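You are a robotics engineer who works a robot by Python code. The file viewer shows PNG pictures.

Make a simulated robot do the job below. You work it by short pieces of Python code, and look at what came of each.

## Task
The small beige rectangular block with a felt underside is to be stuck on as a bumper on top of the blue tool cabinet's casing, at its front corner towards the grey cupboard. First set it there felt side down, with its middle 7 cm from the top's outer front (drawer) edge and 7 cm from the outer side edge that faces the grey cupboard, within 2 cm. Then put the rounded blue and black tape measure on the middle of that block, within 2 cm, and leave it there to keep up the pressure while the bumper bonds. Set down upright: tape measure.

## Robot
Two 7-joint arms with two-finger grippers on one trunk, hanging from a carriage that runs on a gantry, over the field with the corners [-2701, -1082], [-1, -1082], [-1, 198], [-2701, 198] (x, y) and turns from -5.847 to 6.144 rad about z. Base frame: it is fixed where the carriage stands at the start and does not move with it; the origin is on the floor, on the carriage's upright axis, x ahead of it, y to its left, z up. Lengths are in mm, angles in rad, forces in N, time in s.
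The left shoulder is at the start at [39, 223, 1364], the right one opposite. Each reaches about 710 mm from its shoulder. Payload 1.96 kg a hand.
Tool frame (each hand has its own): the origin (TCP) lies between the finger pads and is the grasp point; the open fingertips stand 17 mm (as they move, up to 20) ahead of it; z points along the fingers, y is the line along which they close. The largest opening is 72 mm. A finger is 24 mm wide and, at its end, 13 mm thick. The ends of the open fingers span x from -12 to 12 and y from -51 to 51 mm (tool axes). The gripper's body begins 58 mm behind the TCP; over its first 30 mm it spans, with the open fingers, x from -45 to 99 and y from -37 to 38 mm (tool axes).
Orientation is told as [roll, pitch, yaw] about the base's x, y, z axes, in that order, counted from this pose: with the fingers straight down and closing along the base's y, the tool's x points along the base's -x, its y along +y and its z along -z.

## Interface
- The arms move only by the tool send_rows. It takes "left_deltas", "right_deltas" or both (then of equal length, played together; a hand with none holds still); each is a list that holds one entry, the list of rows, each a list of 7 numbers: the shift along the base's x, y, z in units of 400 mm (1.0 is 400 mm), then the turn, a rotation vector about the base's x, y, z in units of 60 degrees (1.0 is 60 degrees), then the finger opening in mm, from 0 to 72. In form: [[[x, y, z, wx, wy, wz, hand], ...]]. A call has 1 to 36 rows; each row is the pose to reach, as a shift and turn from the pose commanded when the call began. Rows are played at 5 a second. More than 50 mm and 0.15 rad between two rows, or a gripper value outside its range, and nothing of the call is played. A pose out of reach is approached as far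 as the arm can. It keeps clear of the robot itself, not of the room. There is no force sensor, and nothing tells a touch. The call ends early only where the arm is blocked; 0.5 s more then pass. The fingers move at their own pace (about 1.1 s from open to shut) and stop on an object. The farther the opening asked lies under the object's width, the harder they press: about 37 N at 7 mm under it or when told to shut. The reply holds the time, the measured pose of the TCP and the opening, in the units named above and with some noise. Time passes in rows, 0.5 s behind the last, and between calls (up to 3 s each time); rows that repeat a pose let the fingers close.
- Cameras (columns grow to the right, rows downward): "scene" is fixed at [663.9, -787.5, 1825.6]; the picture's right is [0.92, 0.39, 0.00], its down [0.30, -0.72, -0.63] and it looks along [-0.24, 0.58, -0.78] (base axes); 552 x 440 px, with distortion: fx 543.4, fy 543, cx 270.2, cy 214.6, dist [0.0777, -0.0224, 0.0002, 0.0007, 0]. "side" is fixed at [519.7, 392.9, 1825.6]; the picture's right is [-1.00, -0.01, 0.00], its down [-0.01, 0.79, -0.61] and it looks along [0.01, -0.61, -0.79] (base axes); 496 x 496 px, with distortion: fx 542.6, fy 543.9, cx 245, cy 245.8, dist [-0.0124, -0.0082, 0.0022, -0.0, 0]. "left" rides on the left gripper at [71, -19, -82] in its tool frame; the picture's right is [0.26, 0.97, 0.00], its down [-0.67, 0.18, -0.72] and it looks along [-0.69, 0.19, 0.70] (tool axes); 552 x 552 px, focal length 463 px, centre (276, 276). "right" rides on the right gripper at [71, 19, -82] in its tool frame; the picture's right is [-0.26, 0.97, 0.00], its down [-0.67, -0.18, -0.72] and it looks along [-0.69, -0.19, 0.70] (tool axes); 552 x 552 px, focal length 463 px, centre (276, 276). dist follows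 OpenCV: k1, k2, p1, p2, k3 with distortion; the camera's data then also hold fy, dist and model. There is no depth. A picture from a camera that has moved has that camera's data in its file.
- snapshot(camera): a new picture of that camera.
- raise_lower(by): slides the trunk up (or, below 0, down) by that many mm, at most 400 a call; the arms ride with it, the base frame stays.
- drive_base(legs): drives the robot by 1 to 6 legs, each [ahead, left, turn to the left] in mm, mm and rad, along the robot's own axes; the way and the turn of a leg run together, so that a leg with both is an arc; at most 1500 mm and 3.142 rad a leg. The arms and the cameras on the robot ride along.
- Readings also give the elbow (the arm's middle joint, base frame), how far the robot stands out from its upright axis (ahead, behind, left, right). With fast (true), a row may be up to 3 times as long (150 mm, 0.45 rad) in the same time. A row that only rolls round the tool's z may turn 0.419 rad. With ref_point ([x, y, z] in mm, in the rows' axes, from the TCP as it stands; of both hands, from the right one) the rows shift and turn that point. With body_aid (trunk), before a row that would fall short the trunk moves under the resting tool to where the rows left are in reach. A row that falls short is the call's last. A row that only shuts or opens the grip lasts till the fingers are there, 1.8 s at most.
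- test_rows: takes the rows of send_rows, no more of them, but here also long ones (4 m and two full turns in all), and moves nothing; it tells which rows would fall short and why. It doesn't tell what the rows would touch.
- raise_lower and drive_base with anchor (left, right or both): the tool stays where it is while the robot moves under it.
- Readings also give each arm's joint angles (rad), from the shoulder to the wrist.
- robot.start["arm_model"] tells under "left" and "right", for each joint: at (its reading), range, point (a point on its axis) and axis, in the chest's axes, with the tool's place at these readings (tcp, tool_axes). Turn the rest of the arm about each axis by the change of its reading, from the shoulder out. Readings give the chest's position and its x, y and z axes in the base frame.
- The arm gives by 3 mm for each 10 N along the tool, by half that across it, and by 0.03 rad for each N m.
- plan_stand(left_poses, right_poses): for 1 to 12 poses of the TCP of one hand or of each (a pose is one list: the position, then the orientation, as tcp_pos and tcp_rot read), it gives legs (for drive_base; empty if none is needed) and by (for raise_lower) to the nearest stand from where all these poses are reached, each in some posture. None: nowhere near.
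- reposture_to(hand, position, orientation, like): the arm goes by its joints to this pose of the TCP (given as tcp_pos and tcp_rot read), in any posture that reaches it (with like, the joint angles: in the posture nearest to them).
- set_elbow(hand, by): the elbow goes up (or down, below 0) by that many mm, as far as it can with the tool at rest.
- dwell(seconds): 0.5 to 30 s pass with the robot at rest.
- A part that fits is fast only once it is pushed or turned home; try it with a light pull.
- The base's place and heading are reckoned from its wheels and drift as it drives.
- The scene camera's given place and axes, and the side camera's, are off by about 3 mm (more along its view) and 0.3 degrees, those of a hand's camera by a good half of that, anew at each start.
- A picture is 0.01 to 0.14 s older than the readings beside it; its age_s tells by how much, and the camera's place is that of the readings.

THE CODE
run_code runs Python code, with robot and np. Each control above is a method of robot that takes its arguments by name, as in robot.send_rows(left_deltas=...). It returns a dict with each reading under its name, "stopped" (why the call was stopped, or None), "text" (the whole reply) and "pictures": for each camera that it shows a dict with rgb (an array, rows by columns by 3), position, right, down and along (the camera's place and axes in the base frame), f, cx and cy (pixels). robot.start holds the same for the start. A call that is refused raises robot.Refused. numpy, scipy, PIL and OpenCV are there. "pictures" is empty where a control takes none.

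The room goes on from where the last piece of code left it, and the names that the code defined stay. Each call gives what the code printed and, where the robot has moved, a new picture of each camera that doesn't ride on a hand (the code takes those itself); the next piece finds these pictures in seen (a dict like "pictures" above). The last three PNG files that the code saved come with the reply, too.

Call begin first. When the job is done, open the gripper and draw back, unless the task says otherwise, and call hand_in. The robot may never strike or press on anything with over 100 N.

Request:
begin()

```text
The code runs in /workdir/runs/start0.
clock: 0.0
left_tcp_pos: [367.0, 25.6, 1189.6]
left_tcp_rot: [0.001, 0.0, 0.0]
left_grip_width: 72.1
left_joint angles: [2.351, -0.086, 0.787, 1.726, 0.621, -0.654, 0.246]
left_elbow: [234.6, 183.3, 1534.3]
right_tcp_pos: [287.9, -283.7, 1226.3]
right_tcp_rot: [0.0, 0.0, 0.0]
right_grip_width: 71.9
right_joint angles: [2.955, 0.525, 0.131, 2.332, 0.651, -0.562, -0.344]
right_elbow: [108.1, -352.0, 1581.4]
trunk travel left (down, up): [-687.0, 153.0]
robot x, y, heading: [-2.6, -1.0, -0.004]
stands out: [413.0, 94.0, 282.0, 418.0]
chest position: [-1.4, -0.2, 1364.2]
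chest axes: [[1.0, 0.0, 0.0], [0.0, 1.0, 0.0], [0.0, 0.0, 1.0]]
at 0 s; pictures: scene, side
```

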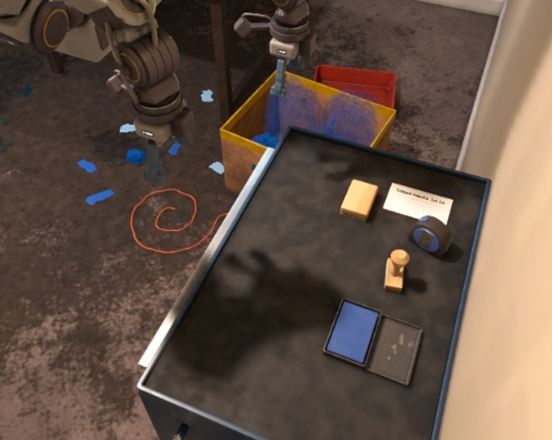

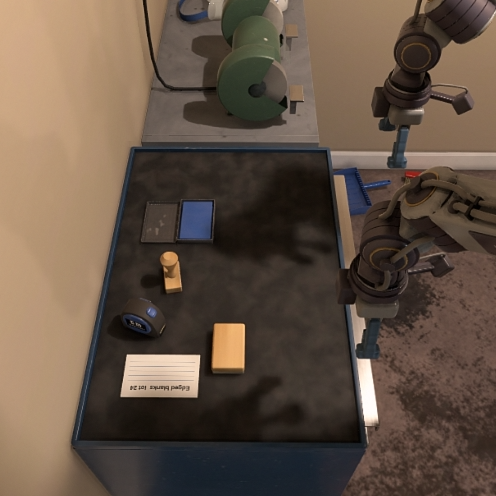

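```python
from PIL import Image
import cv2
st=robot.start
print(st.keys())
for k,v in st['pictures'].items():
    print(k,{a:b for a,b in v.items() if a!='rgb'})
print(st['arm_model'])
def save(p,name,sc=2,crop=None):
    im=Image.fromarray(np.asarray(p['rgb']).astype(np.uint8))
    if crop: im=im.crop(crop)
    im=im.resize((int(im.width*sc),int(im.height*sc)),Image.BICUBIC)
    im.save(name)
save(st['pictures']['scene'],'a.png',2.4)
save(st['pictures']['side'],'b.png',2.4)
r=robot.snapshot(camera='left')
print(r['text'])
save(r['pictures']['left'],'c.png',1.5)
```

```text
dict_keys(['stopped', 'text', 'clock', 'left_tcp_pos', 'left_tcp_rot', 'left_grip_width', 'left_joint angles', 'left_elbow', 'right_tcp_pos', 'right_tcp_rot', 'right_grip_width', 'right_joint angles', 'right_elbow', 'trunk travel left (down, up)', 'robot x, y, heading', 'stands out', 'chest position', 'chest axes', 'pictures', 'arm_model'])
scene {'position': array([ 663.9, -787.5, 1825.6]), 'right': array([0.922 , 0.3872, 0.    ]), 'down': array([ 0.3009, -0.7165, -0.6293]), 'along': array([-0.2437,  0.5802, -0.7772]), 'f': 543.4, 'cx': 270.2, 'cy': 214.6, 'fy': 543.0, 'dist': array([ 0.0777, -0.0224,  0.0002,  0.0007,  0.    ]), 'model': 'radial', 'age_s': 0.022}
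right {'position': array([ 217.9, -264.5, 1309.6]), 'right': array([2.603e-01, 9.655e-01, 1.000e-04]), 'down': array([ 0.6745, -0.1819,  0.7154]), 'along': array([ 0.6908, -0.1862, -0.6987]), 'f': 463.3, 'cx': 276.0, 'cy': 276.0, 'age_s': 0.019}
left {'position': array([ 296.6,    5.1, 1270.8]), 'right': array([-0.2622,  0.965 ,  0.0031]), 'down': array([0.6747, 0.181 , 0.7156]), 'along': array([ 0.6899,  0.1897, -0.6986]), 'f': 463.3, 'cx': 276.0, 'cy': 276.0, 'age_s': 0.013}
side {'position': array([ 519.7,  392.9, 1825.6]), 'right': array([-0.9999, -0.0133,  0.    ]), 'down': array([-0.0106,  0.7936, -0.6083]), 'along': array([ 0.0081, -0.6082, -0.7937]), 'f': 542.6, 'cx': 245.0, 'cy': 245.8, 'fy': 543.9, 'dist': array([-0.0124, -0.0082,  0.0022, -0.    ,  0.    ]), 'model': 'radial', 'age_s': 0.032}
{'left': {'at': [2.35061, -0.08604, 0.78784, 1.72561, 0.62046, -0.65397, 0.24662], 'range': [[-1.15192, 2.96706], [-0.40143, 2.56563], [-2.56563, 2.56563], [0.03491, 2.51327], [-1.46608, 1.46608], [-2.00713, 2.00713], [-3.00197, 3.00197]], 'point': [[40.0, 157.9, 0.0], [40.0, 222.7, 0.0], [95.4, 216.0, 54.8], [237.2, 180.7, 167.5], [327.5, 35.7, 52.6], [368.4, 25.4, -2.5], [368.4, 25.4, -57.5]], 'axis': [[0.0, -1.0, 0.0], [-0.7031, 0.0, 0.7111], [-0.7084, 0.0859, -0.7005], [0.5415, 0.7028, -0.4614], [0.7698, -0.1938, 0.6082], [-0.244, -0.9698, -0.0002], [0.0001, -0.0002, 1.0]], 'slides': [False, False, False, False, False, False, False], 'tcp': [368.4, 25.4, -175.5], 'tool_axes': [[-1.0, 0.0, 0.0001], [0.0, 1.0, 0.0002], [-0.0001, 0.0002, -1.0]]}, 'right': {'at': [2.95554, 0.525, 0.13107, 2.33263, 0.65048, -0.56217, -0.34348], 'range': [[-1.15192, 2.96706], [-0.40143, 2.56563], [-2.56563, 2.56563], [0.03491, 2.51327], [-1.46608, 1.46608], [-2.00713, 2.00713], [-3.00197, 3.00197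]], 'point': [[40.0, -157.9, 0.0], [40.0, -222.7, 0.0], [52.5, -261.9, 66.5], [109.1, -350.2, 218.3], [254.3, -270.8, 95.8], [289.1, -283.2, 37.1], [289.2, -283.2, -17.9]], 'axis': [[0.0, -1.0, 0.0], [0.9827, 0.0, -0.185], [0.1601, -0.5013, 0.8504], [-0.0365, 0.8579, 0.5126], [-0.7967, 0.2847, -0.5331], [-0.3363, -0.9418, -0.0003], [0.0002, 0.0002, -1.0]], 'slides': [False, False, False, False, False, False, False], 'tcp': [289.2, -283.2, -135.9], 'tool_axes': [[-1.0, -0.0005, -0.0002], [-0.0005, 1.0, 0.0002], [0.0002, 0.0002, -1.0]]}}
taken
at 0 s; pictures: a.png, b.png, c.png
```

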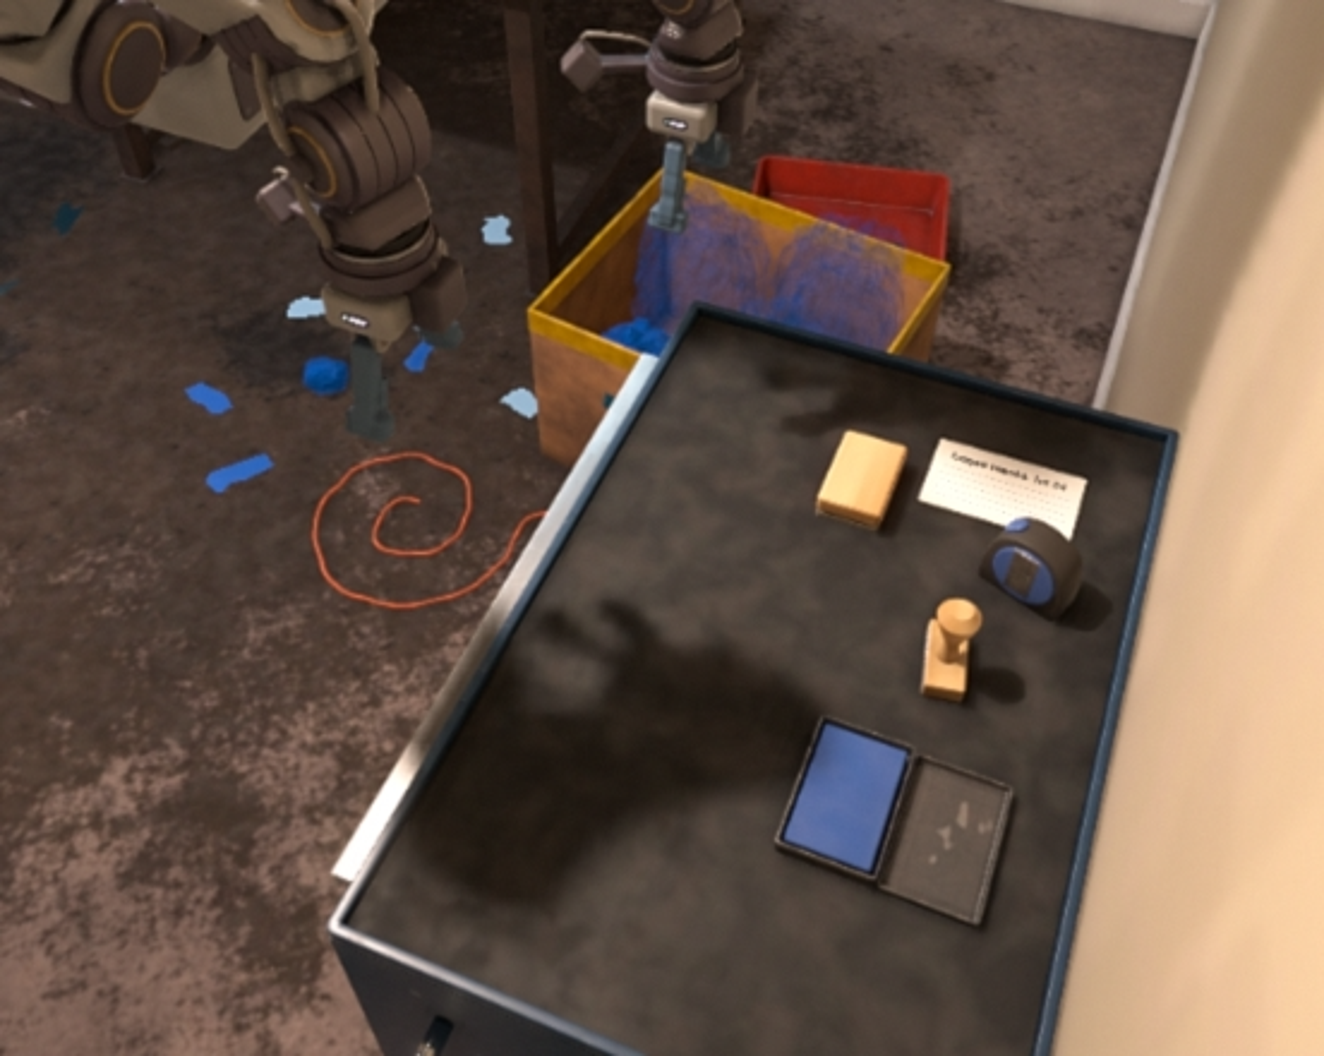

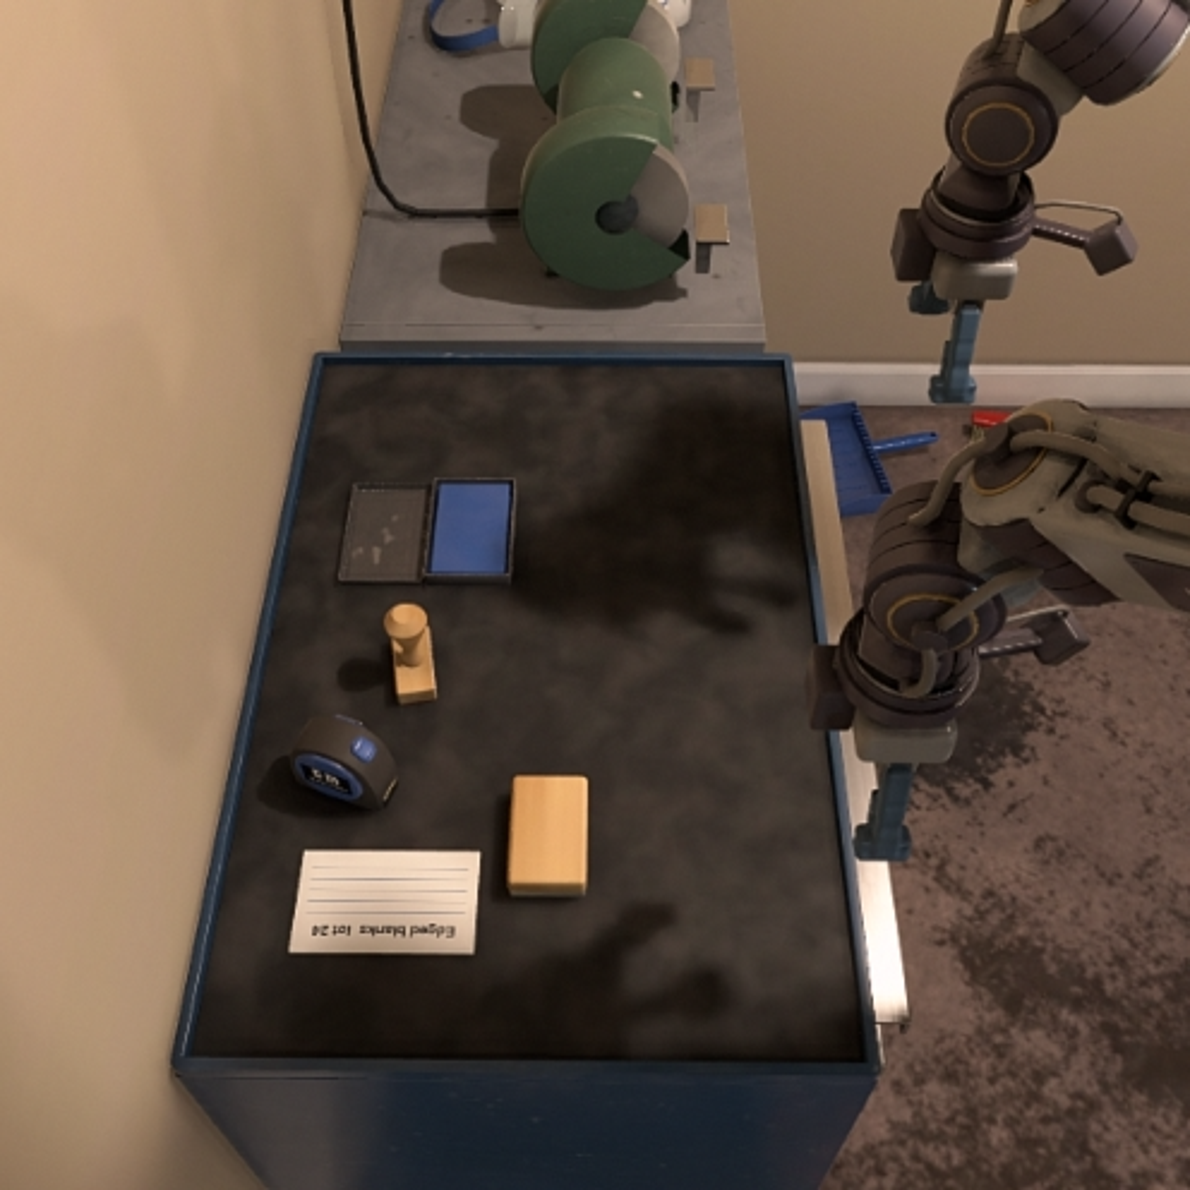

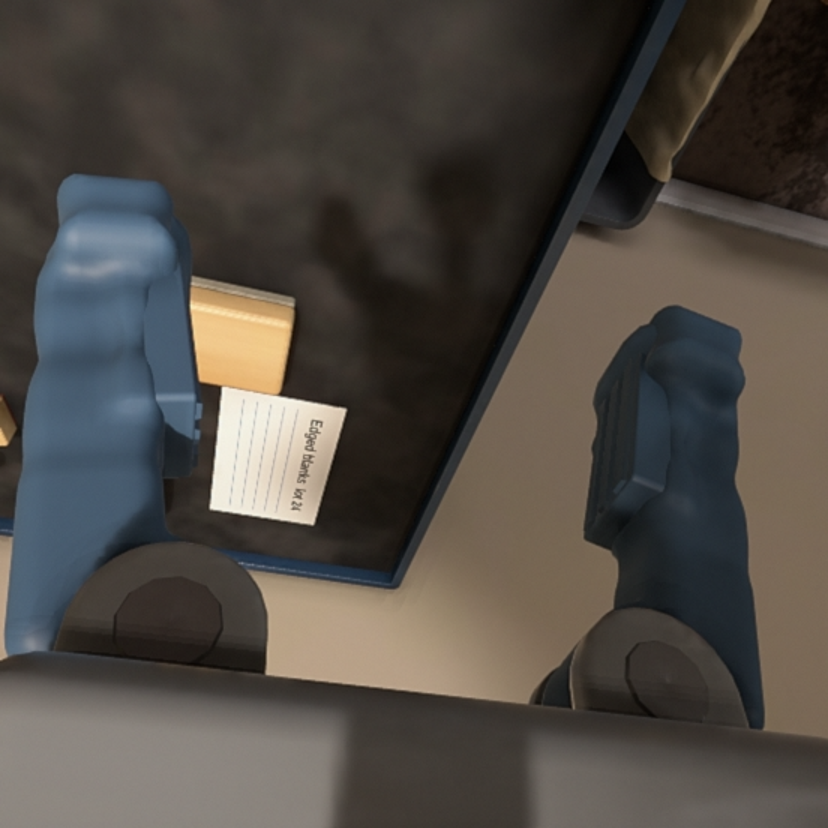

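```python
def ray(p,u,v):
    fx=p['f'];fy=p.get('fy',fx)
    K=np.array([[fx,0,p['cx']],[0,fy,p['cy']],[0,0,1.]])
    d=np.asarray(p.get('dist',np.zeros(5)),float)
    x,y=cv2.undistortPoints(np.array([[[u,v]]],float),K,d)[0,0]
    r=x*np.asarray(p['right'])+y*np.asarray(p['down'])+np.asarray(p['along'])
    return np.asarray(p['position'],float),r/np.linalg.norm(r)
def proj(p,X):
    X=np.atleast_2d(np.asarray(X,float))-p['position']
    R=np.array([p['right'],p['down'],p['along']]);C=X@R.T
    fx=p['f'];fy=p.get('fy',fx)
    K=np.array([[fx,0,p['cx']],[0,fy,p['cy']],[0,0,1.]])
    d=np.asarray(p.get('dist',np.zeros(5)),float)
    return cv2.projectPoints(C,np.zeros(3),np.zeros(3),K,d)[0][:,0]
def tri(obs):
    A=np.zeros((3,3));b=np.zeros(3);rs=[]
    for p,u,v in obs:
        o,d=ray(p,u,v);M=np.eye(3)-np.outer(d,d);A+=M;b+=M@o;rs.append((o,M))
    X=np.linalg.solve(A,b)
    return X.round(1),[round(float(np.linalg.norm(M@(X-o))),1) for o,M in rs]
def onz(p,u,v,z):
    o,d=ray(p,u,v);return (o+d*(z-o[2])/d[2]).round(1)
S0=st['pictures']['scene'];D0=st['pictures']['side'];L0=r['pictures']['left']
f=lambda u,v,s=2.4:((u+.5)/s-.5,(v+.5)/s-.5)
for n,a,b in [('FL',(697,304),(878,1068)),('BL',(1178,431),(172,1063)),('FR',(332,928),(790,354)),
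  ('card1',(941,439),(474,954)),('card2',(1087,478),(289,952)),('card3',(919,498),(480,851)),
  ('blk1',(848,431),(586,884)),('blk2',(907,446),(508,884)),('blk3',(881,515),(513,776)),('blk4',(818,499),(587,776)),
  ('stamp',(960,615),(405,618)),('pad',(822,717),(512,577))]:
    print(n,tri([(S0,*f(*a)),(D0,*f(*b))]))
print(tri([(S0,*f(1178,431)),(D0,*f(172,1063)),(L0,*f(399,587,1.5))]))
print(tri([(S0,*f(941,439)),(D0,*f(474,954)),(L0,*f(347,408,1.5))]))
save(S0,'a.png',7,(325,165,475,305));save(D0,'b.png',7,(105,275,255,410))
r=robot.snapshot(camera='right');R0=r['pictures']['right'];save(R0,'c.png',1.5)
```

```text
FL (array([333.9, 120.3, 962.9]), [0.6, 0.6])
BL (array([791.1, 124.6, 966.8]), [3.6, 3.6])
FR (array([ 337.1, -555.7,  966.9]), [0.6, 0.6])
card1 (array([601. ,  44.2, 957.1]), [2.8, 2.8])
card2 (array([728.7,  45.7, 959.6]), [2.8, 2.8])
card3 (array([601.6, -32.4, 959.4]), [2.8, 2.8])
blk1 (array([524.6,   1.2, 978.7]), [2.2, 2.2])
blk2 (array([578.1,   2.6, 980.3]), [3.1, 3.1])
blk3 (array([579.1, -81.9, 981.7]), [2.6, 2.6])
blk4 (array([525. , -83.9, 979.5]), [2.3, 2.3])
stamp (array([ 664.3, -190.1, 1028.5]), [2.6, 2.6])
pad (array([ 591.2, -276.9,  969.3]), [1.5, 1.5])
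(array([791. , 125.5, 969.8]), [5.2, 2.7, 3.2])
(array([602.2,  44.7, 961.4]), [5.4, 1.8, 4.2])
at 0 s; pictures: a.png, b.png, c.png
```

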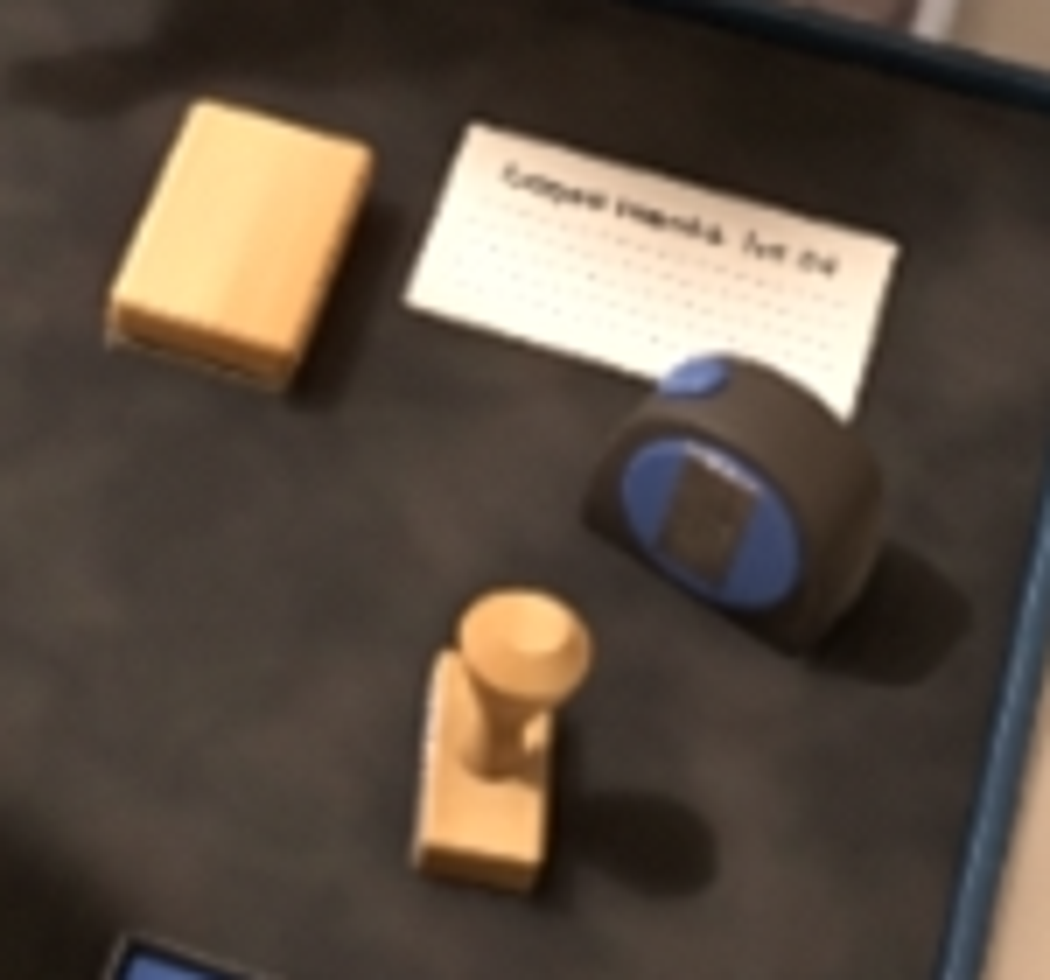

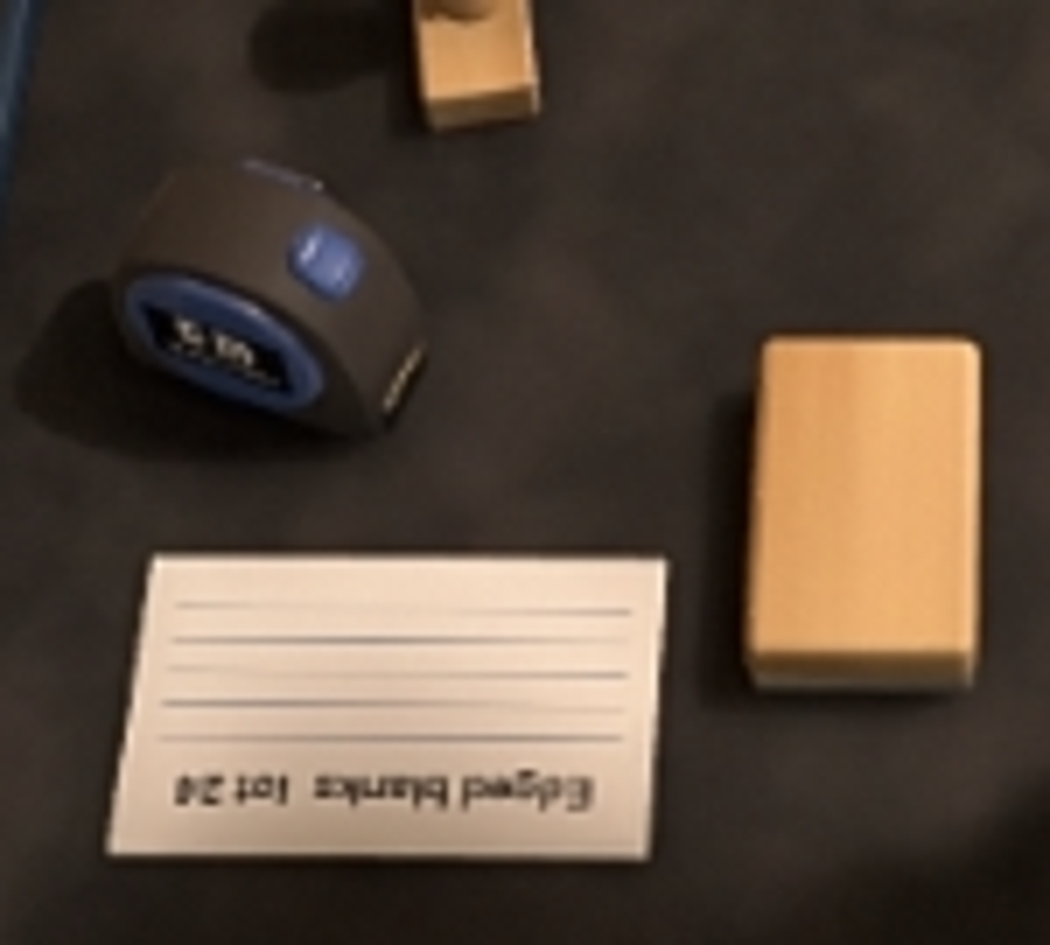

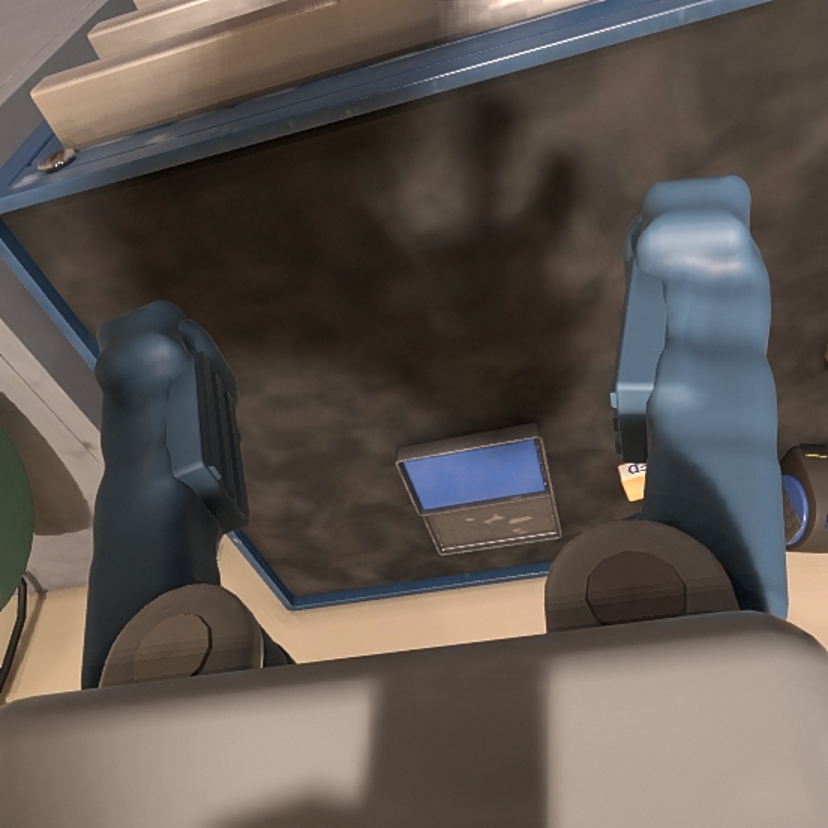

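```python
for n,a,b in [('btn',(694,375),(327,260))]:
    print(n,tri([(S0,325+(a[0]+.5)/7-.5,165+(a[1]+.5)/7-.5),(D0,105+(b[0]+.5)/7-.5,275+(b[1]+.5)/7-.5)]))
for a in [(585,520),(800,657)]: print(onz(S0,325+(a[0]+.5)/7-.5,165+(a[1]+.5)/7-.5,960))
for b in [(375,438),(428,355)]: print(onz(D0,105+(b[0]+.5)/7-.5,275+(b[1]+.5)/7-.5,960))
print('leg',onz(S0,*f(545,290),0),onz(S0,*f(140,180),0))
h=np.pi/2
for yb in (h,-h):
  for hand in ('right','left'):
    P=[[552,-40,981,0,0,yb],[552,-40,1100,0,0,yb],[406,-486,981,0,0,yb],[406,-486,1100,0,0,yb]]
    try:
        r=robot.plan_stand(**{hand+'_poses':P});print(hand,yb,r['text'])
    except Exception as e: print(e)
for hand in ('right','left'):
    P=[[695,-105,1000,0,0,-.45],[695,-105,1100,0,0,-.45]]
    r=robot.plan_stand(**{hand+'_poses':P});print(hand,r['text'])
```

```text
btn (array([ 684. ,  -81. , 1019.6]), [2.5, 2.5])
[666.5 -92.9 960. ]
[ 731. -116.  960.]
[680.5 -64.1 960. ]
[669.4 -88.1 960. ]
leg [-344.3 1050.8    0. ] [-1331.7  1025.3     0. ]
right 1.5707963267948966 legs: [[0.0, 0.0, 0.524]]
by: -100.0
left 1.5707963267948966 legs: [[0.0, -225.0, 0.0], [0.0, 0.0, -1.047]]
by: -100.0
right -1.5707963267948966 legs: [[0.0, 0.0, 0.524]]
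by: -100.0
left -1.5707963267948966 legs: [[0.0, -225.0, 0.0], [0.0, 0.0, -1.047]]
by: -100.0
right legs: [[0.0, 0.0, 1.047]]
by: -100.0
left legs: [[0.0, 0.0, -1.571]]
by: -100.0
at 0 s; pictures: scene, side
```

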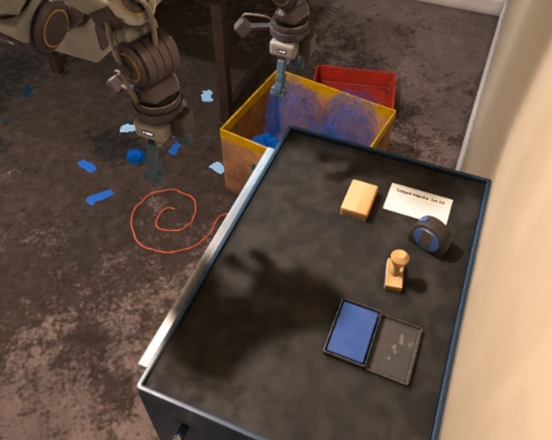

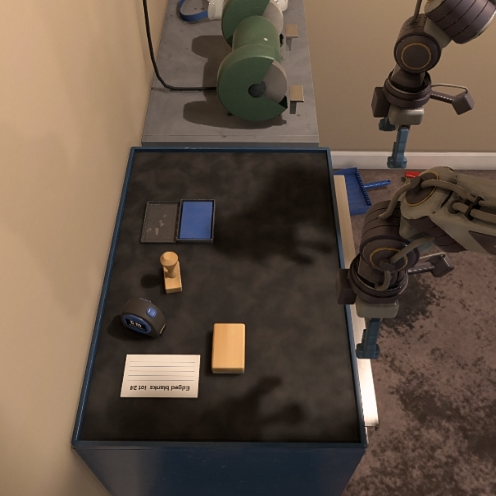

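```python
for yb in (h,-h):
  for yt in (-.4,h,-h,0):
    P=[[552,-40,981,0,0,yb],[552,-40,1100,0,0,yb],[406,-486,981,0,0,yb],[406,-486,1100,0,0,yb],[706,-90,1000,0,0,-.4],[706,-90,1100,0,0,-.4],[406,-486,1020,0,0,yt],[406,-486,1120,0,0,yt]]
    r=robot.plan_stand(right_poses=P);print(yb,yt,r['text'])
```

```text
1.5707963267948966 -0.4 legs: [[0.0, -150.0, 0.0], [0.0, 0.0, 1.571]]
by: -100.0
1.5707963267948966 1.5707963267948966 legs: [[0.0, -75.0, 0.0], [0.0, 0.0, 1.047]]
by: -100.0
1.5707963267948966 -1.5707963267948966 legs: [[0.0, -150.0, 0.0], [0.0, 0.0, 1.571]]
by: -100.0
1.5707963267948966 0 legs: [[0.0, -150.0, 0.0], [0.0, 0.0, 1.571]]
by: -100.0
-1.5707963267948966 -0.4 legs: [[0.0, -150.0, 0.0], [0.0, 0.0, 1.571]]
by: -100.0
-1.5707963267948966 1.5707963267948966 legs: [[0.0, -75.0, 0.0], [0.0, 0.0, 1.047]]
by: -100.0
-1.5707963267948966 -1.5707963267948966 legs: [[0.0, -150.0, 0.0], [0.0, 0.0, 1.571]]
by: -100.0
-1.5707963267948966 0 legs: [[0.0, -150.0, 0.0], [0.0, 0.0, 1.571]]
by: -100.0
at 0 s; pictures: scene, side
```

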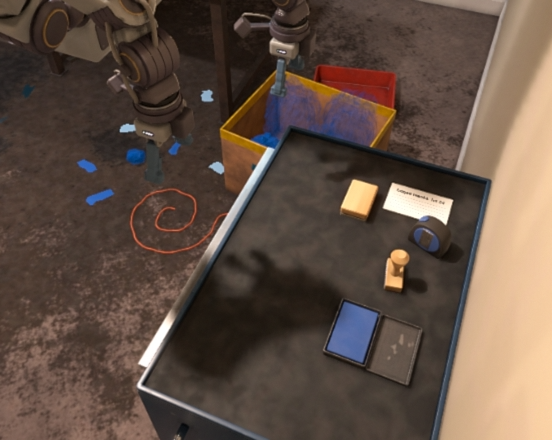

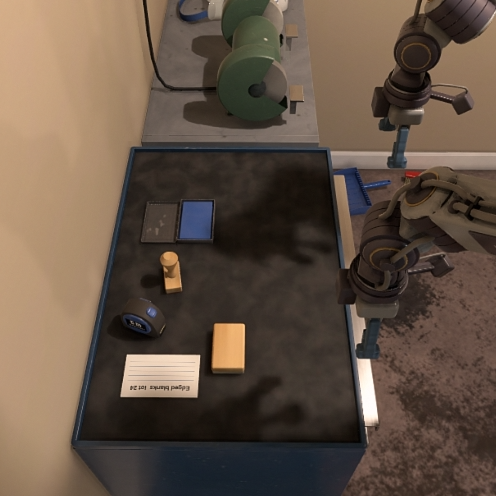

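```python
r=robot.drive_base(legs=[[0,-75,0],[0,0,1.047]]);print(r['text'])
r=robot.raise_lower(by=-100);print(r['text'])
r=robot.snapshot(camera='right');R1=r['pictures']['right'];save(R1,'c.png',1.5)
```

```text
clock: 3.7
left_tcp_pos: [166.8, 256.1, 1188.3]
left_tcp_rot: [0.0, 0.001, 1.032]
left_grip_width: 72.1
left_joint angles: [2.351, -0.086, 0.787, 1.726, 0.62, -0.654, 0.246]
left_elbow: [-35.3, 223.3, 1531.1]
right_tcp_pos: [390.2, 28.2, 1228.2]
right_tcp_rot: [0.0, 0.001, 1.033]
right_grip_width: 71.9
right_joint angles: [2.955, 0.525, 0.131, 2.332, 0.651, -0.562, -0.344]
right_elbow: [353.5, -159.4, 1582.5]
trunk travel left (down, up): [-687.0, 153.0]
robot x, y, heading: [-2.0, -75.4, 1.031]
stands out: [413.0, 94.0, 282.0, 418.0]
chest position: [-1.6, -73.7, 1364.6]
chest axes: [[0.5128, 0.8585, 0.0], [-0.8585, 0.5128, -0.0001], [0.0, 0.0001, 1.0]]
clock: 5.6
left_tcp_pos: [165.8, 255.2, 1090.1]
left_tcp_rot: [-0.001, 0.0, 1.034]
left_grip_width: 72.1
left_joint angles: [2.349, -0.087, 0.785, 1.724, 0.616, -0.653, 0.248]
left_elbow: [-33.4, 223.1, 1433.4]
right_tcp_pos: [389.7, 29.0, 1128.3]
right_tcp_rot: [0.0, 0.001, 1.033]
right_grip_width: 71.9
right_joint angles: [2.953, 0.527, 0.131, 2.334, 0.651, -0.559, -0.344]
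right_elbow: [355.6, -160.0, 1481.3]
trunk travel left (down, up): [-587.0, 253.0]
robot x, y, heading: [-2.0, -75.4, 1.033]
stands out: [414.0, 94.0, 282.0, 418.0]
chest position: [0.3, -73.4, 1264.4]
chest axes: [[0.5126, 0.8586, 0.0], [-0.8586, 0.5126, 0.0], [0.0, 0.0, 1.0]]
at 6 s; pictures: scene, side, c.png
```

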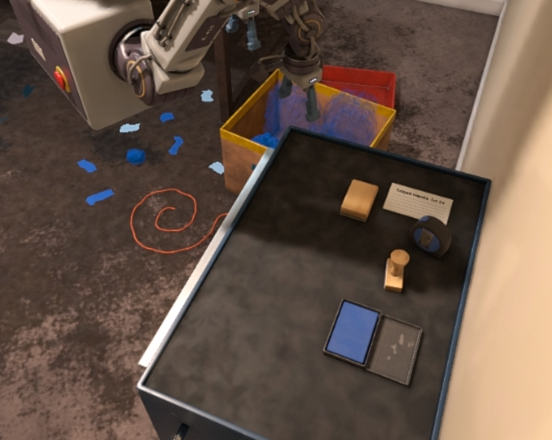

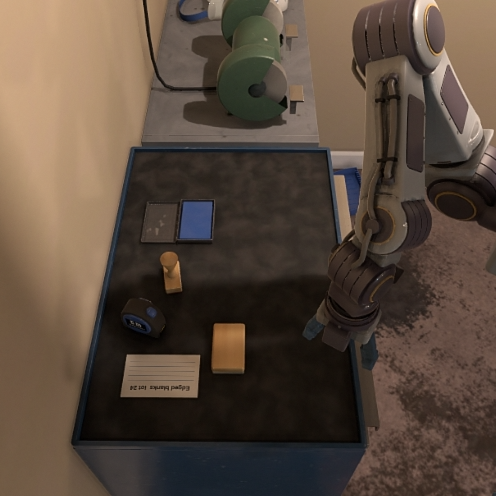

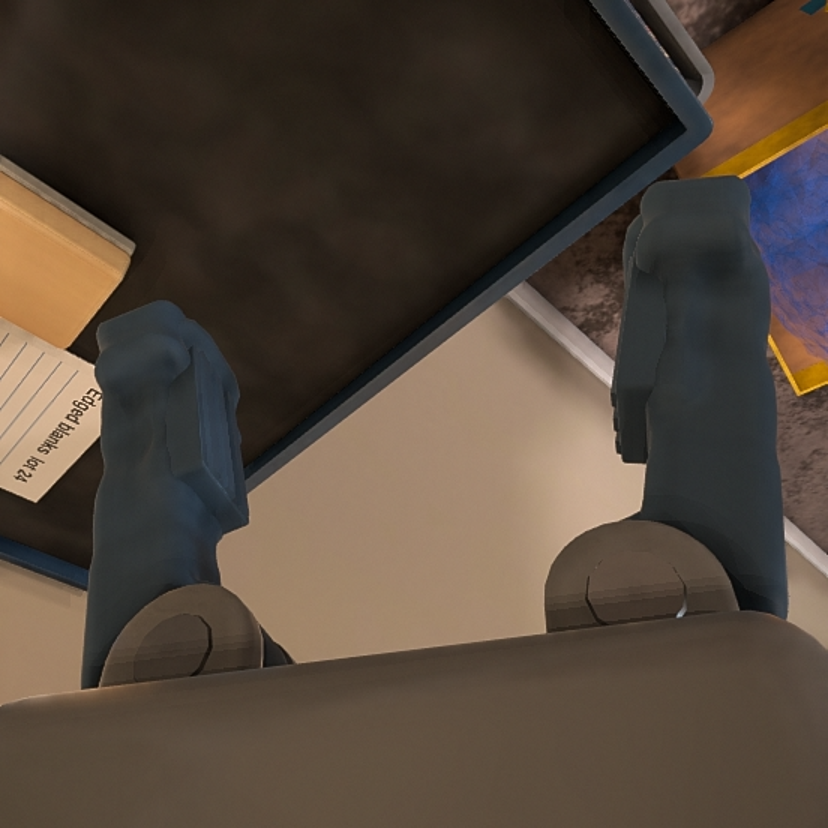

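```python
from scipy.spatial.transform import Rotation as Rot
cur={'p':np.array(r['right_tcp_pos']) if 'right_tcp_pos' in r else np.array([389.7,29.0,1128.3]),'R':Rot.from_euler('xyz',[0,0,1.033]),'g':72}
print(cur['p'])
def mkrows(wps,step=35,astep=.12,hold=0):
    p0,R0_=cur['p'],cur['R'];p,R,g=p0,R0_,cur['g'];rows=[]
    for w in wps:
        q=np.array(w[0],float);Q=w[1] if isinstance(w[1],Rot) else Rot.from_euler('xyz',[0,0,w[1]])
        gg=w[2] if len(w)>2 else g
        rv=(Q*R.inv()).as_rotvec()
        n=max(1,int(np.ceil(max(np.linalg.norm(q-p)/step,np.linalg.norm(rv)/astep))))
        for i in range(1,n+1):
            pi=p+(q-p)*i/n;Ri=Rot.from_rotvec(rv*i/n)*R
            rows.append([*((pi-p0)/400),*((Ri*R0_.inv()).as_rotvec()/(np.pi/3)),gg])
        p,R,g=q,Q,gg
    rows+= [rows[-1]]*hold
    return [[float(x) for x in a] for a in rows],(p,R,g)
def test(wps,**k):
    rows,_=mkrows(wps,**k);print(len(rows),robot.test_rows(right_deltas=[rows])['text'])
def go(wps,**k):
    rows,e=mkrows(wps,**k);r=robot.send_rows(right_deltas=[rows])
    cur['p'],cur['R'],cur['g']=e
    err=np.array(r['right_tcp_pos'])-e[0]
    print(r['stopped'],r['right_tcp_pos'],r['right_tcp_rot'],r['right_grip_width'],'err',err.round(1),r['right_joint angles'],r['right_elbow'],r['chest position'])
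    if r['stopped'] or np.linalg.norm(err)>6: print(r['text'])
    return r
def snap(c='right',name=None,sc=1.5):
    p=robot.snapshot(camera=c)['pictures'][c]
    if name: save(p,name,sc)
    return p
test([((552,-40,1100),h),((552,-40,981),h),((552,-40,1100),h),((406,-486,1100),h),((406,-486,981),h)],step=45)
test([((450,-200,1120),1.0),((330,-530,1120),0.8)],step=45)
test([((706,-90,1100),-.4),((706,-90,1000),-.4)],step=45)
```

```text
[ 389.7   29.  1128.3]
25 every row is in reach
14 right hand would fall short: row 2, 3, 4, 5, 6, 7, 8, 9, 10, 11, 12, 13, 14 (row 2: joint 1, 5 at its end (1 is at the shoulder); short by 22.0 mm and 0.0 rad; another posture of the arm reaches the last pose; with body_aid the robot looks for a place from which the rows are in reach)
15 every row is in reach
at 6 s; pictures: scene, side
```

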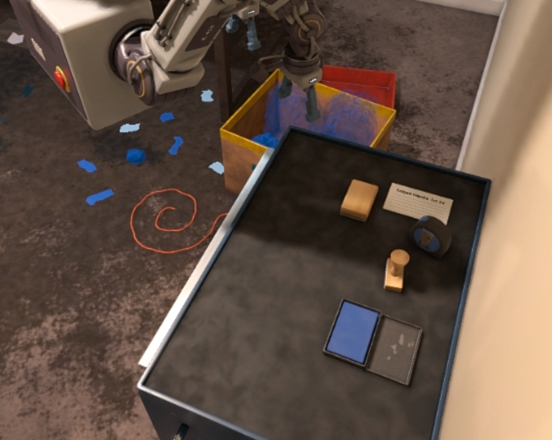

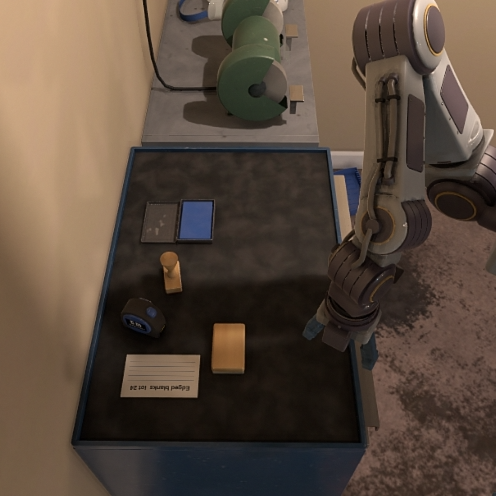

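```python
r=go([((552,-40,1100),0.3)],hold=1)
R2=snap('right','a.png')
r=go([((552,-80,1070),h)],hold=1)
R3=snap('right','b.png')
test([((552,-200,1100),1.0),((420,-450,1100),0.8),((330,-520,1100),0.5)],step=45)
```

```text
None [550.9, -39.0, 1100.6] [-0.004, 0.005, 0.302] 71.9 err [-1.1  1.   0.6] [2.864, 0.735, -0.257, 1.84, 0.749, -0.613, -0.288] [405.1, -180.0, 1435.1] [-1.8, -74.2, 1264.1]
None [552.6, -80.3, 1070.0] [-0.001, 0.002, 1.571] 71.9 err [ 0.6 -0.3  0. ] [2.824, 0.637, -0.548, 1.915, 0.389, -0.56, -1.513] [397.3, -164.6, 1443.9] [-1.8, -74.2, 1263.9]
15 right hand would fall short: row 14, 15 (row 14: joint 1, 3 at its end (1 is at the shoulder); short by 30.0 mm and 0.07 rad; another posture of the arm reaches the last pose; with body_aid the robot looks for a place from which the rows are in reach)
at 10 s; pictures: scene, side, a.png, b.png
```

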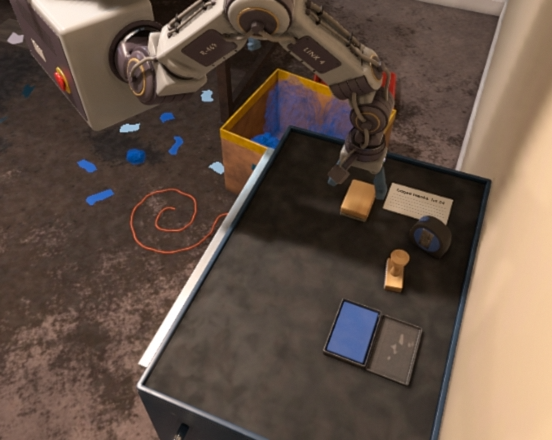

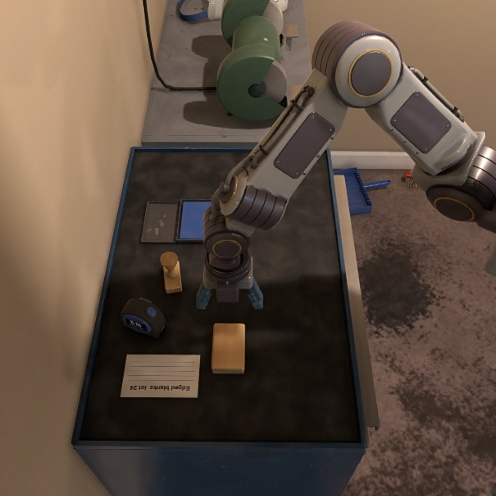

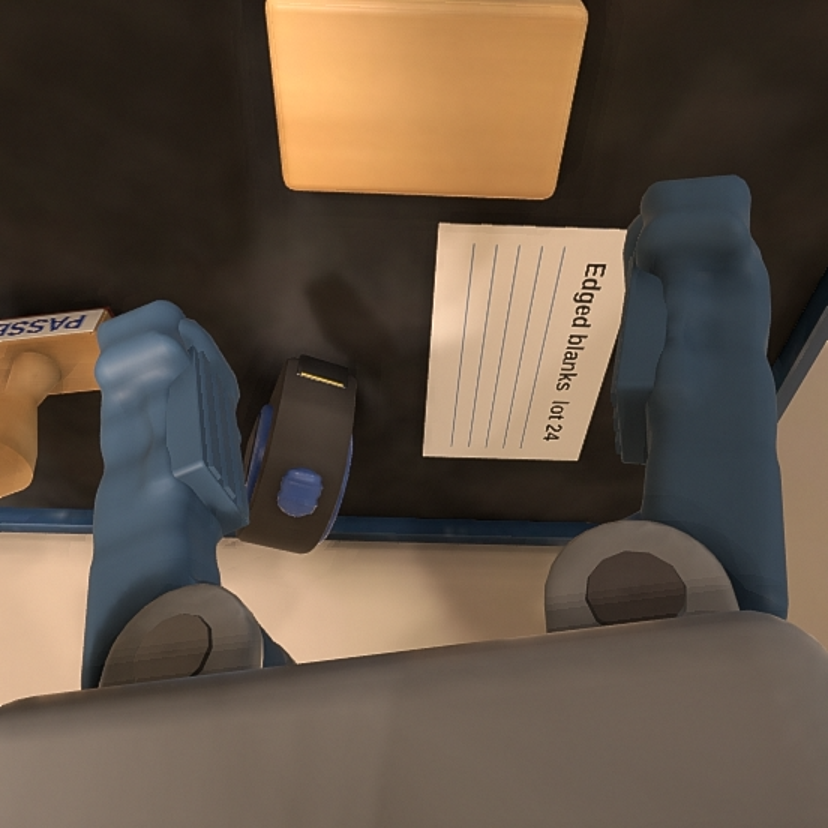

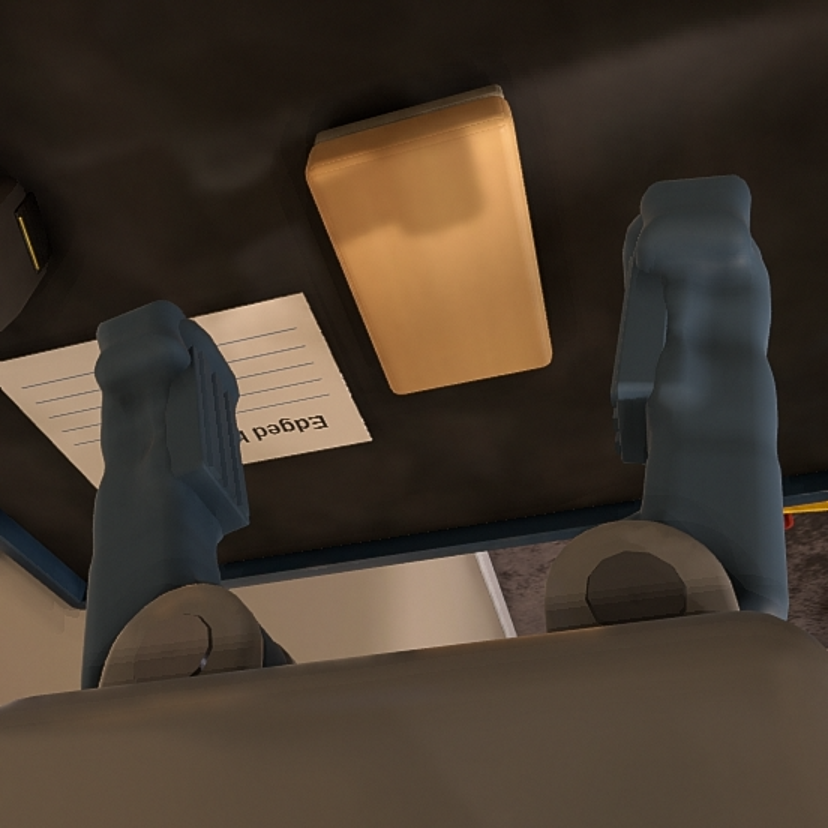

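```python
g=lambda u,v:f(u,v,1.5)
print('card3',tri([(R2,*g(439,223)),(R3,*g(303,292))]))
print('card2',tri([(R2,*g(578,460)),(R1,*g(36,502))]))
print('card4',tri([(R2,*g(423,456)),(R3,*g(-4,361))]))
print('card1',onz(R3,*g(372,440),959))
print('blk back-left',tri([(R2,*g(554,199)),(R3,*g(396,396))]))
print('blk back-right',tri([(R2,*g(285,190)),(R3,*g(305,170))]))
for z in (980,983):
  print([onz(R3,*g(*a),z) for a in [(396,396),(305,170),(513,118),(553,364)]])
print([onz(R3,*g(*a),959) for a in [(317,133),(500,84)]])
print('FL',[onz(R1,*g(715,128),z) for z in (965,968,971)])
print('hook',tri([(R2,*g(298,374)),(R3,*g(20,217))]),tri([(R2,*g(344,386)),(R3,*g(38,269))]))
```

```text
card3 (array([603.9, -31.2, 964.2]), [0.5, 0.5])
card2 (array([737.7,  47. , 956.1]), [0.1, 0.1])
card4 (array([722.1, -31.6, 966.1]), [2.9, 2.9])
card1 [605.3  48.2 959. ]
blk back-left (array([581.7,   2.3, 985.7]), [0.6, 0.6])
blk back-right (array([581.4, -79.9, 986.7]), [0.6, 0.6])
[array([582.8,   7.1, 980. ]), array([582.8, -77.3, 980. ]), array([528.6, -76.5, 980. ]), array([529. ,   6.6, 980. ])]
[array([581.9,   4.4, 983. ]), array([581.9, -78.6, 983. ]), array([528.7, -77.8, 983. ]), array([529.1,   3.8, 983. ])]
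[array([581.6, -77.5, 959. ]), array([529.9, -77.1, 959. ])]
FL [array([339.6, 127.9, 965. ]), array([339.6, 126.1, 968. ]), array([339.5, 124.2, 971. ])]
hook (array([665.3, -83.7, 977.4]), [0.5, 0.5]) (array([674.1, -66.1, 974. ]), [0.6, 0.6])
at 10 s; pictures: none, as the robot has not moved
```

```python
for z in (959,962,965):
    a,b=onz(R3,*g(372,440),z),onz(R3,*g(303,292),z)
    c,d,e=onz(R2,*g(439,223),z),onz(R2,*g(423,456),z),onz(R2,*g(578,460),z)
    print(z,a,b,c,d,e,np.linalg.norm(a-b).round(1),np.linalg.norm(c-d).round(1),np.linalg.norm(d-e).round(1))
r=go([((555,-39,1060),h),((555,-39,1015),h)],step=20,hold=1)
R4=snap('right','a.png')
D=snap('side');save(D,'b.png',7,(160,280,300,400))
S=snap('scene');save(S,'c.png',7,(300,130,430,240))
```

```text
959 [605.3  48.2 959. ] [605.3 -28.1 959. ] [607.4 -30.7 959. ] [734.6 -30.6 959. ] [734.4  45.7 959. ] 76.3 127.2 76.3
962 [604.2  45.  962. ] [604.2 -30.  962. ] [605.6 -30.9 962. ] [731.1 -30.7 962. ] [730.9  44.5 962. ] 75.0 125.5 75.2
965 [603.1  41.9 965. ] [603.1 -32.  965. ] [603.9 -31.1 965. ] [727.7 -30.9 965. ] [727.5  43.3 965. ] 73.9 123.8 74.2
None [554.6, -38.8, 1016.6] [0.001, 0.002, 1.571] 71.9 err [-0.4  0.2  1.6] [2.545, 0.688, -0.347, 1.813, 0.347, -0.468, -1.403] [426.3, -127.0, 1409.7] [-1.8, -74.2, 1263.9]
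at 12 s; pictures: scene, side, a.png, b.png, c.png
```

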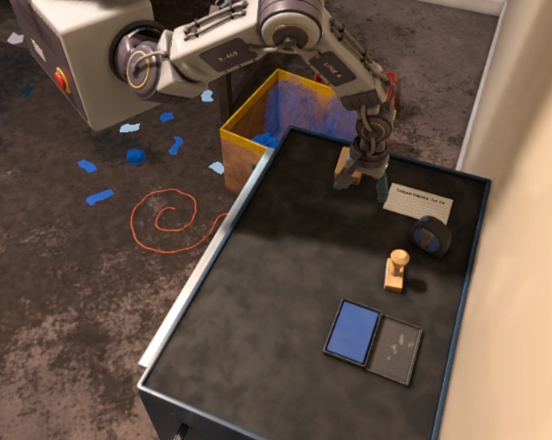

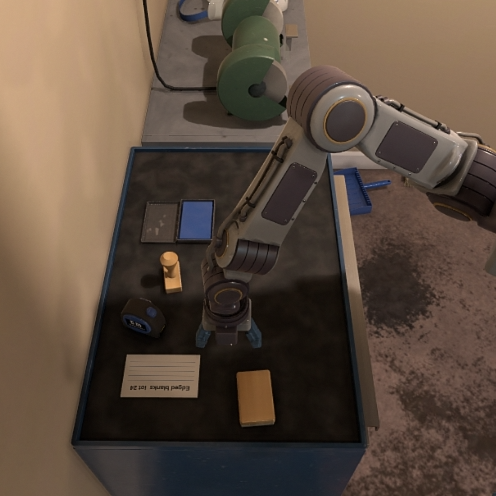

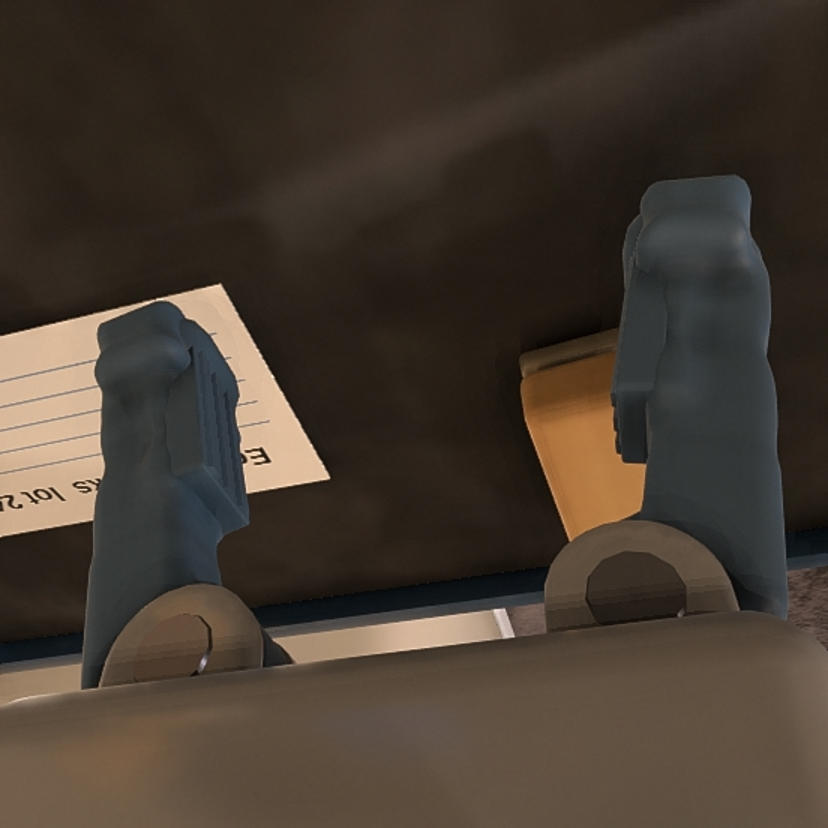

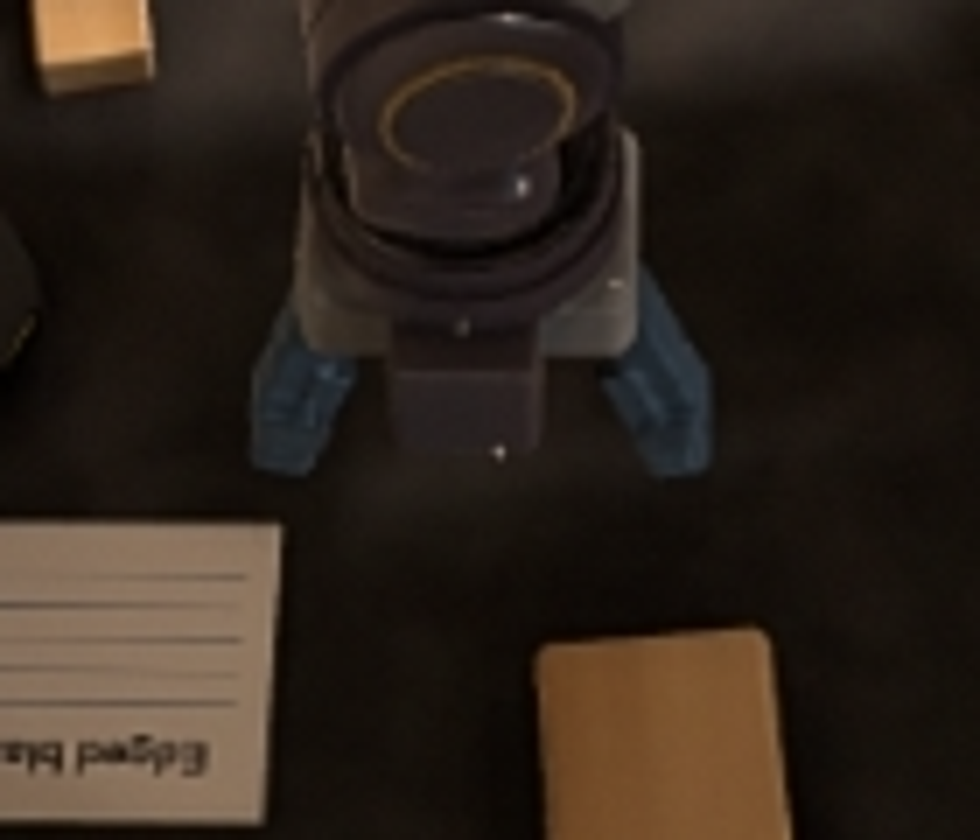

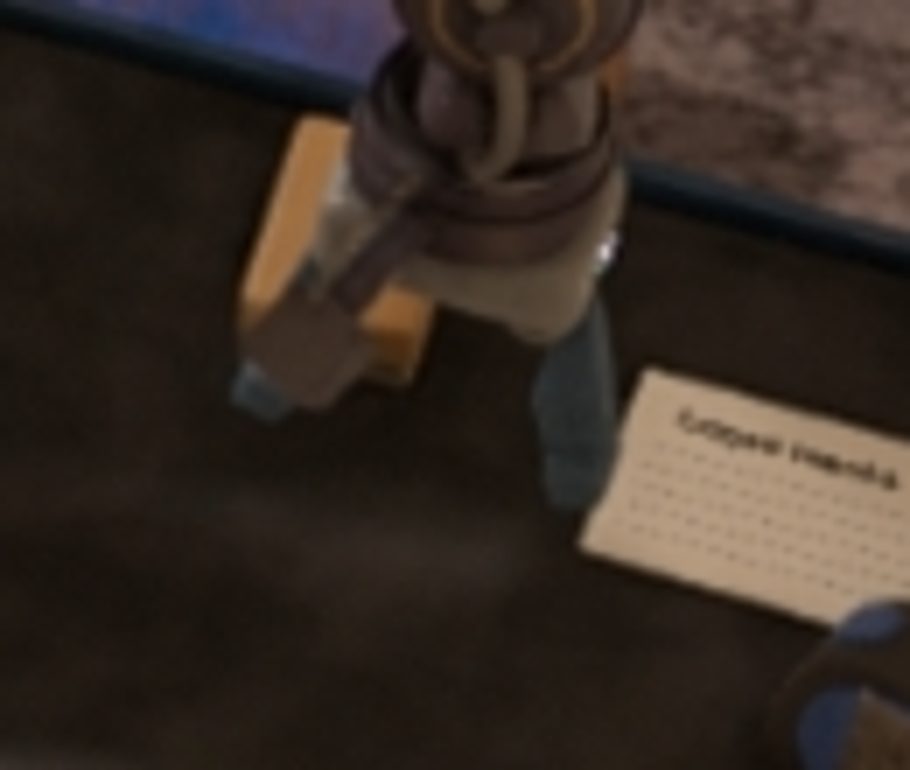

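```python
r=go([((555,-39,1070),h),((515,0,1070),h)],step=25,hold=1)
R5=snap('right','a.png')
robot.dwell(seconds=2)
R6=snap('right','b.png')
D=snap('side');save(D,'c.png',4,(60,230,380,470))
```

```text
None [515.9, -1.0, 1071.0] [-0.001, 0.004, 1.571] 71.9 err [ 0.9 -1.   1. ] [2.698, 0.557, -0.251, 1.953, 0.431, -0.538, -1.264] [391.3, -125.2, 1447.3] [-1.8, -74.2, 1264.2]
at 16 s; pictures: scene, side, a.png, b.png, c.png
```

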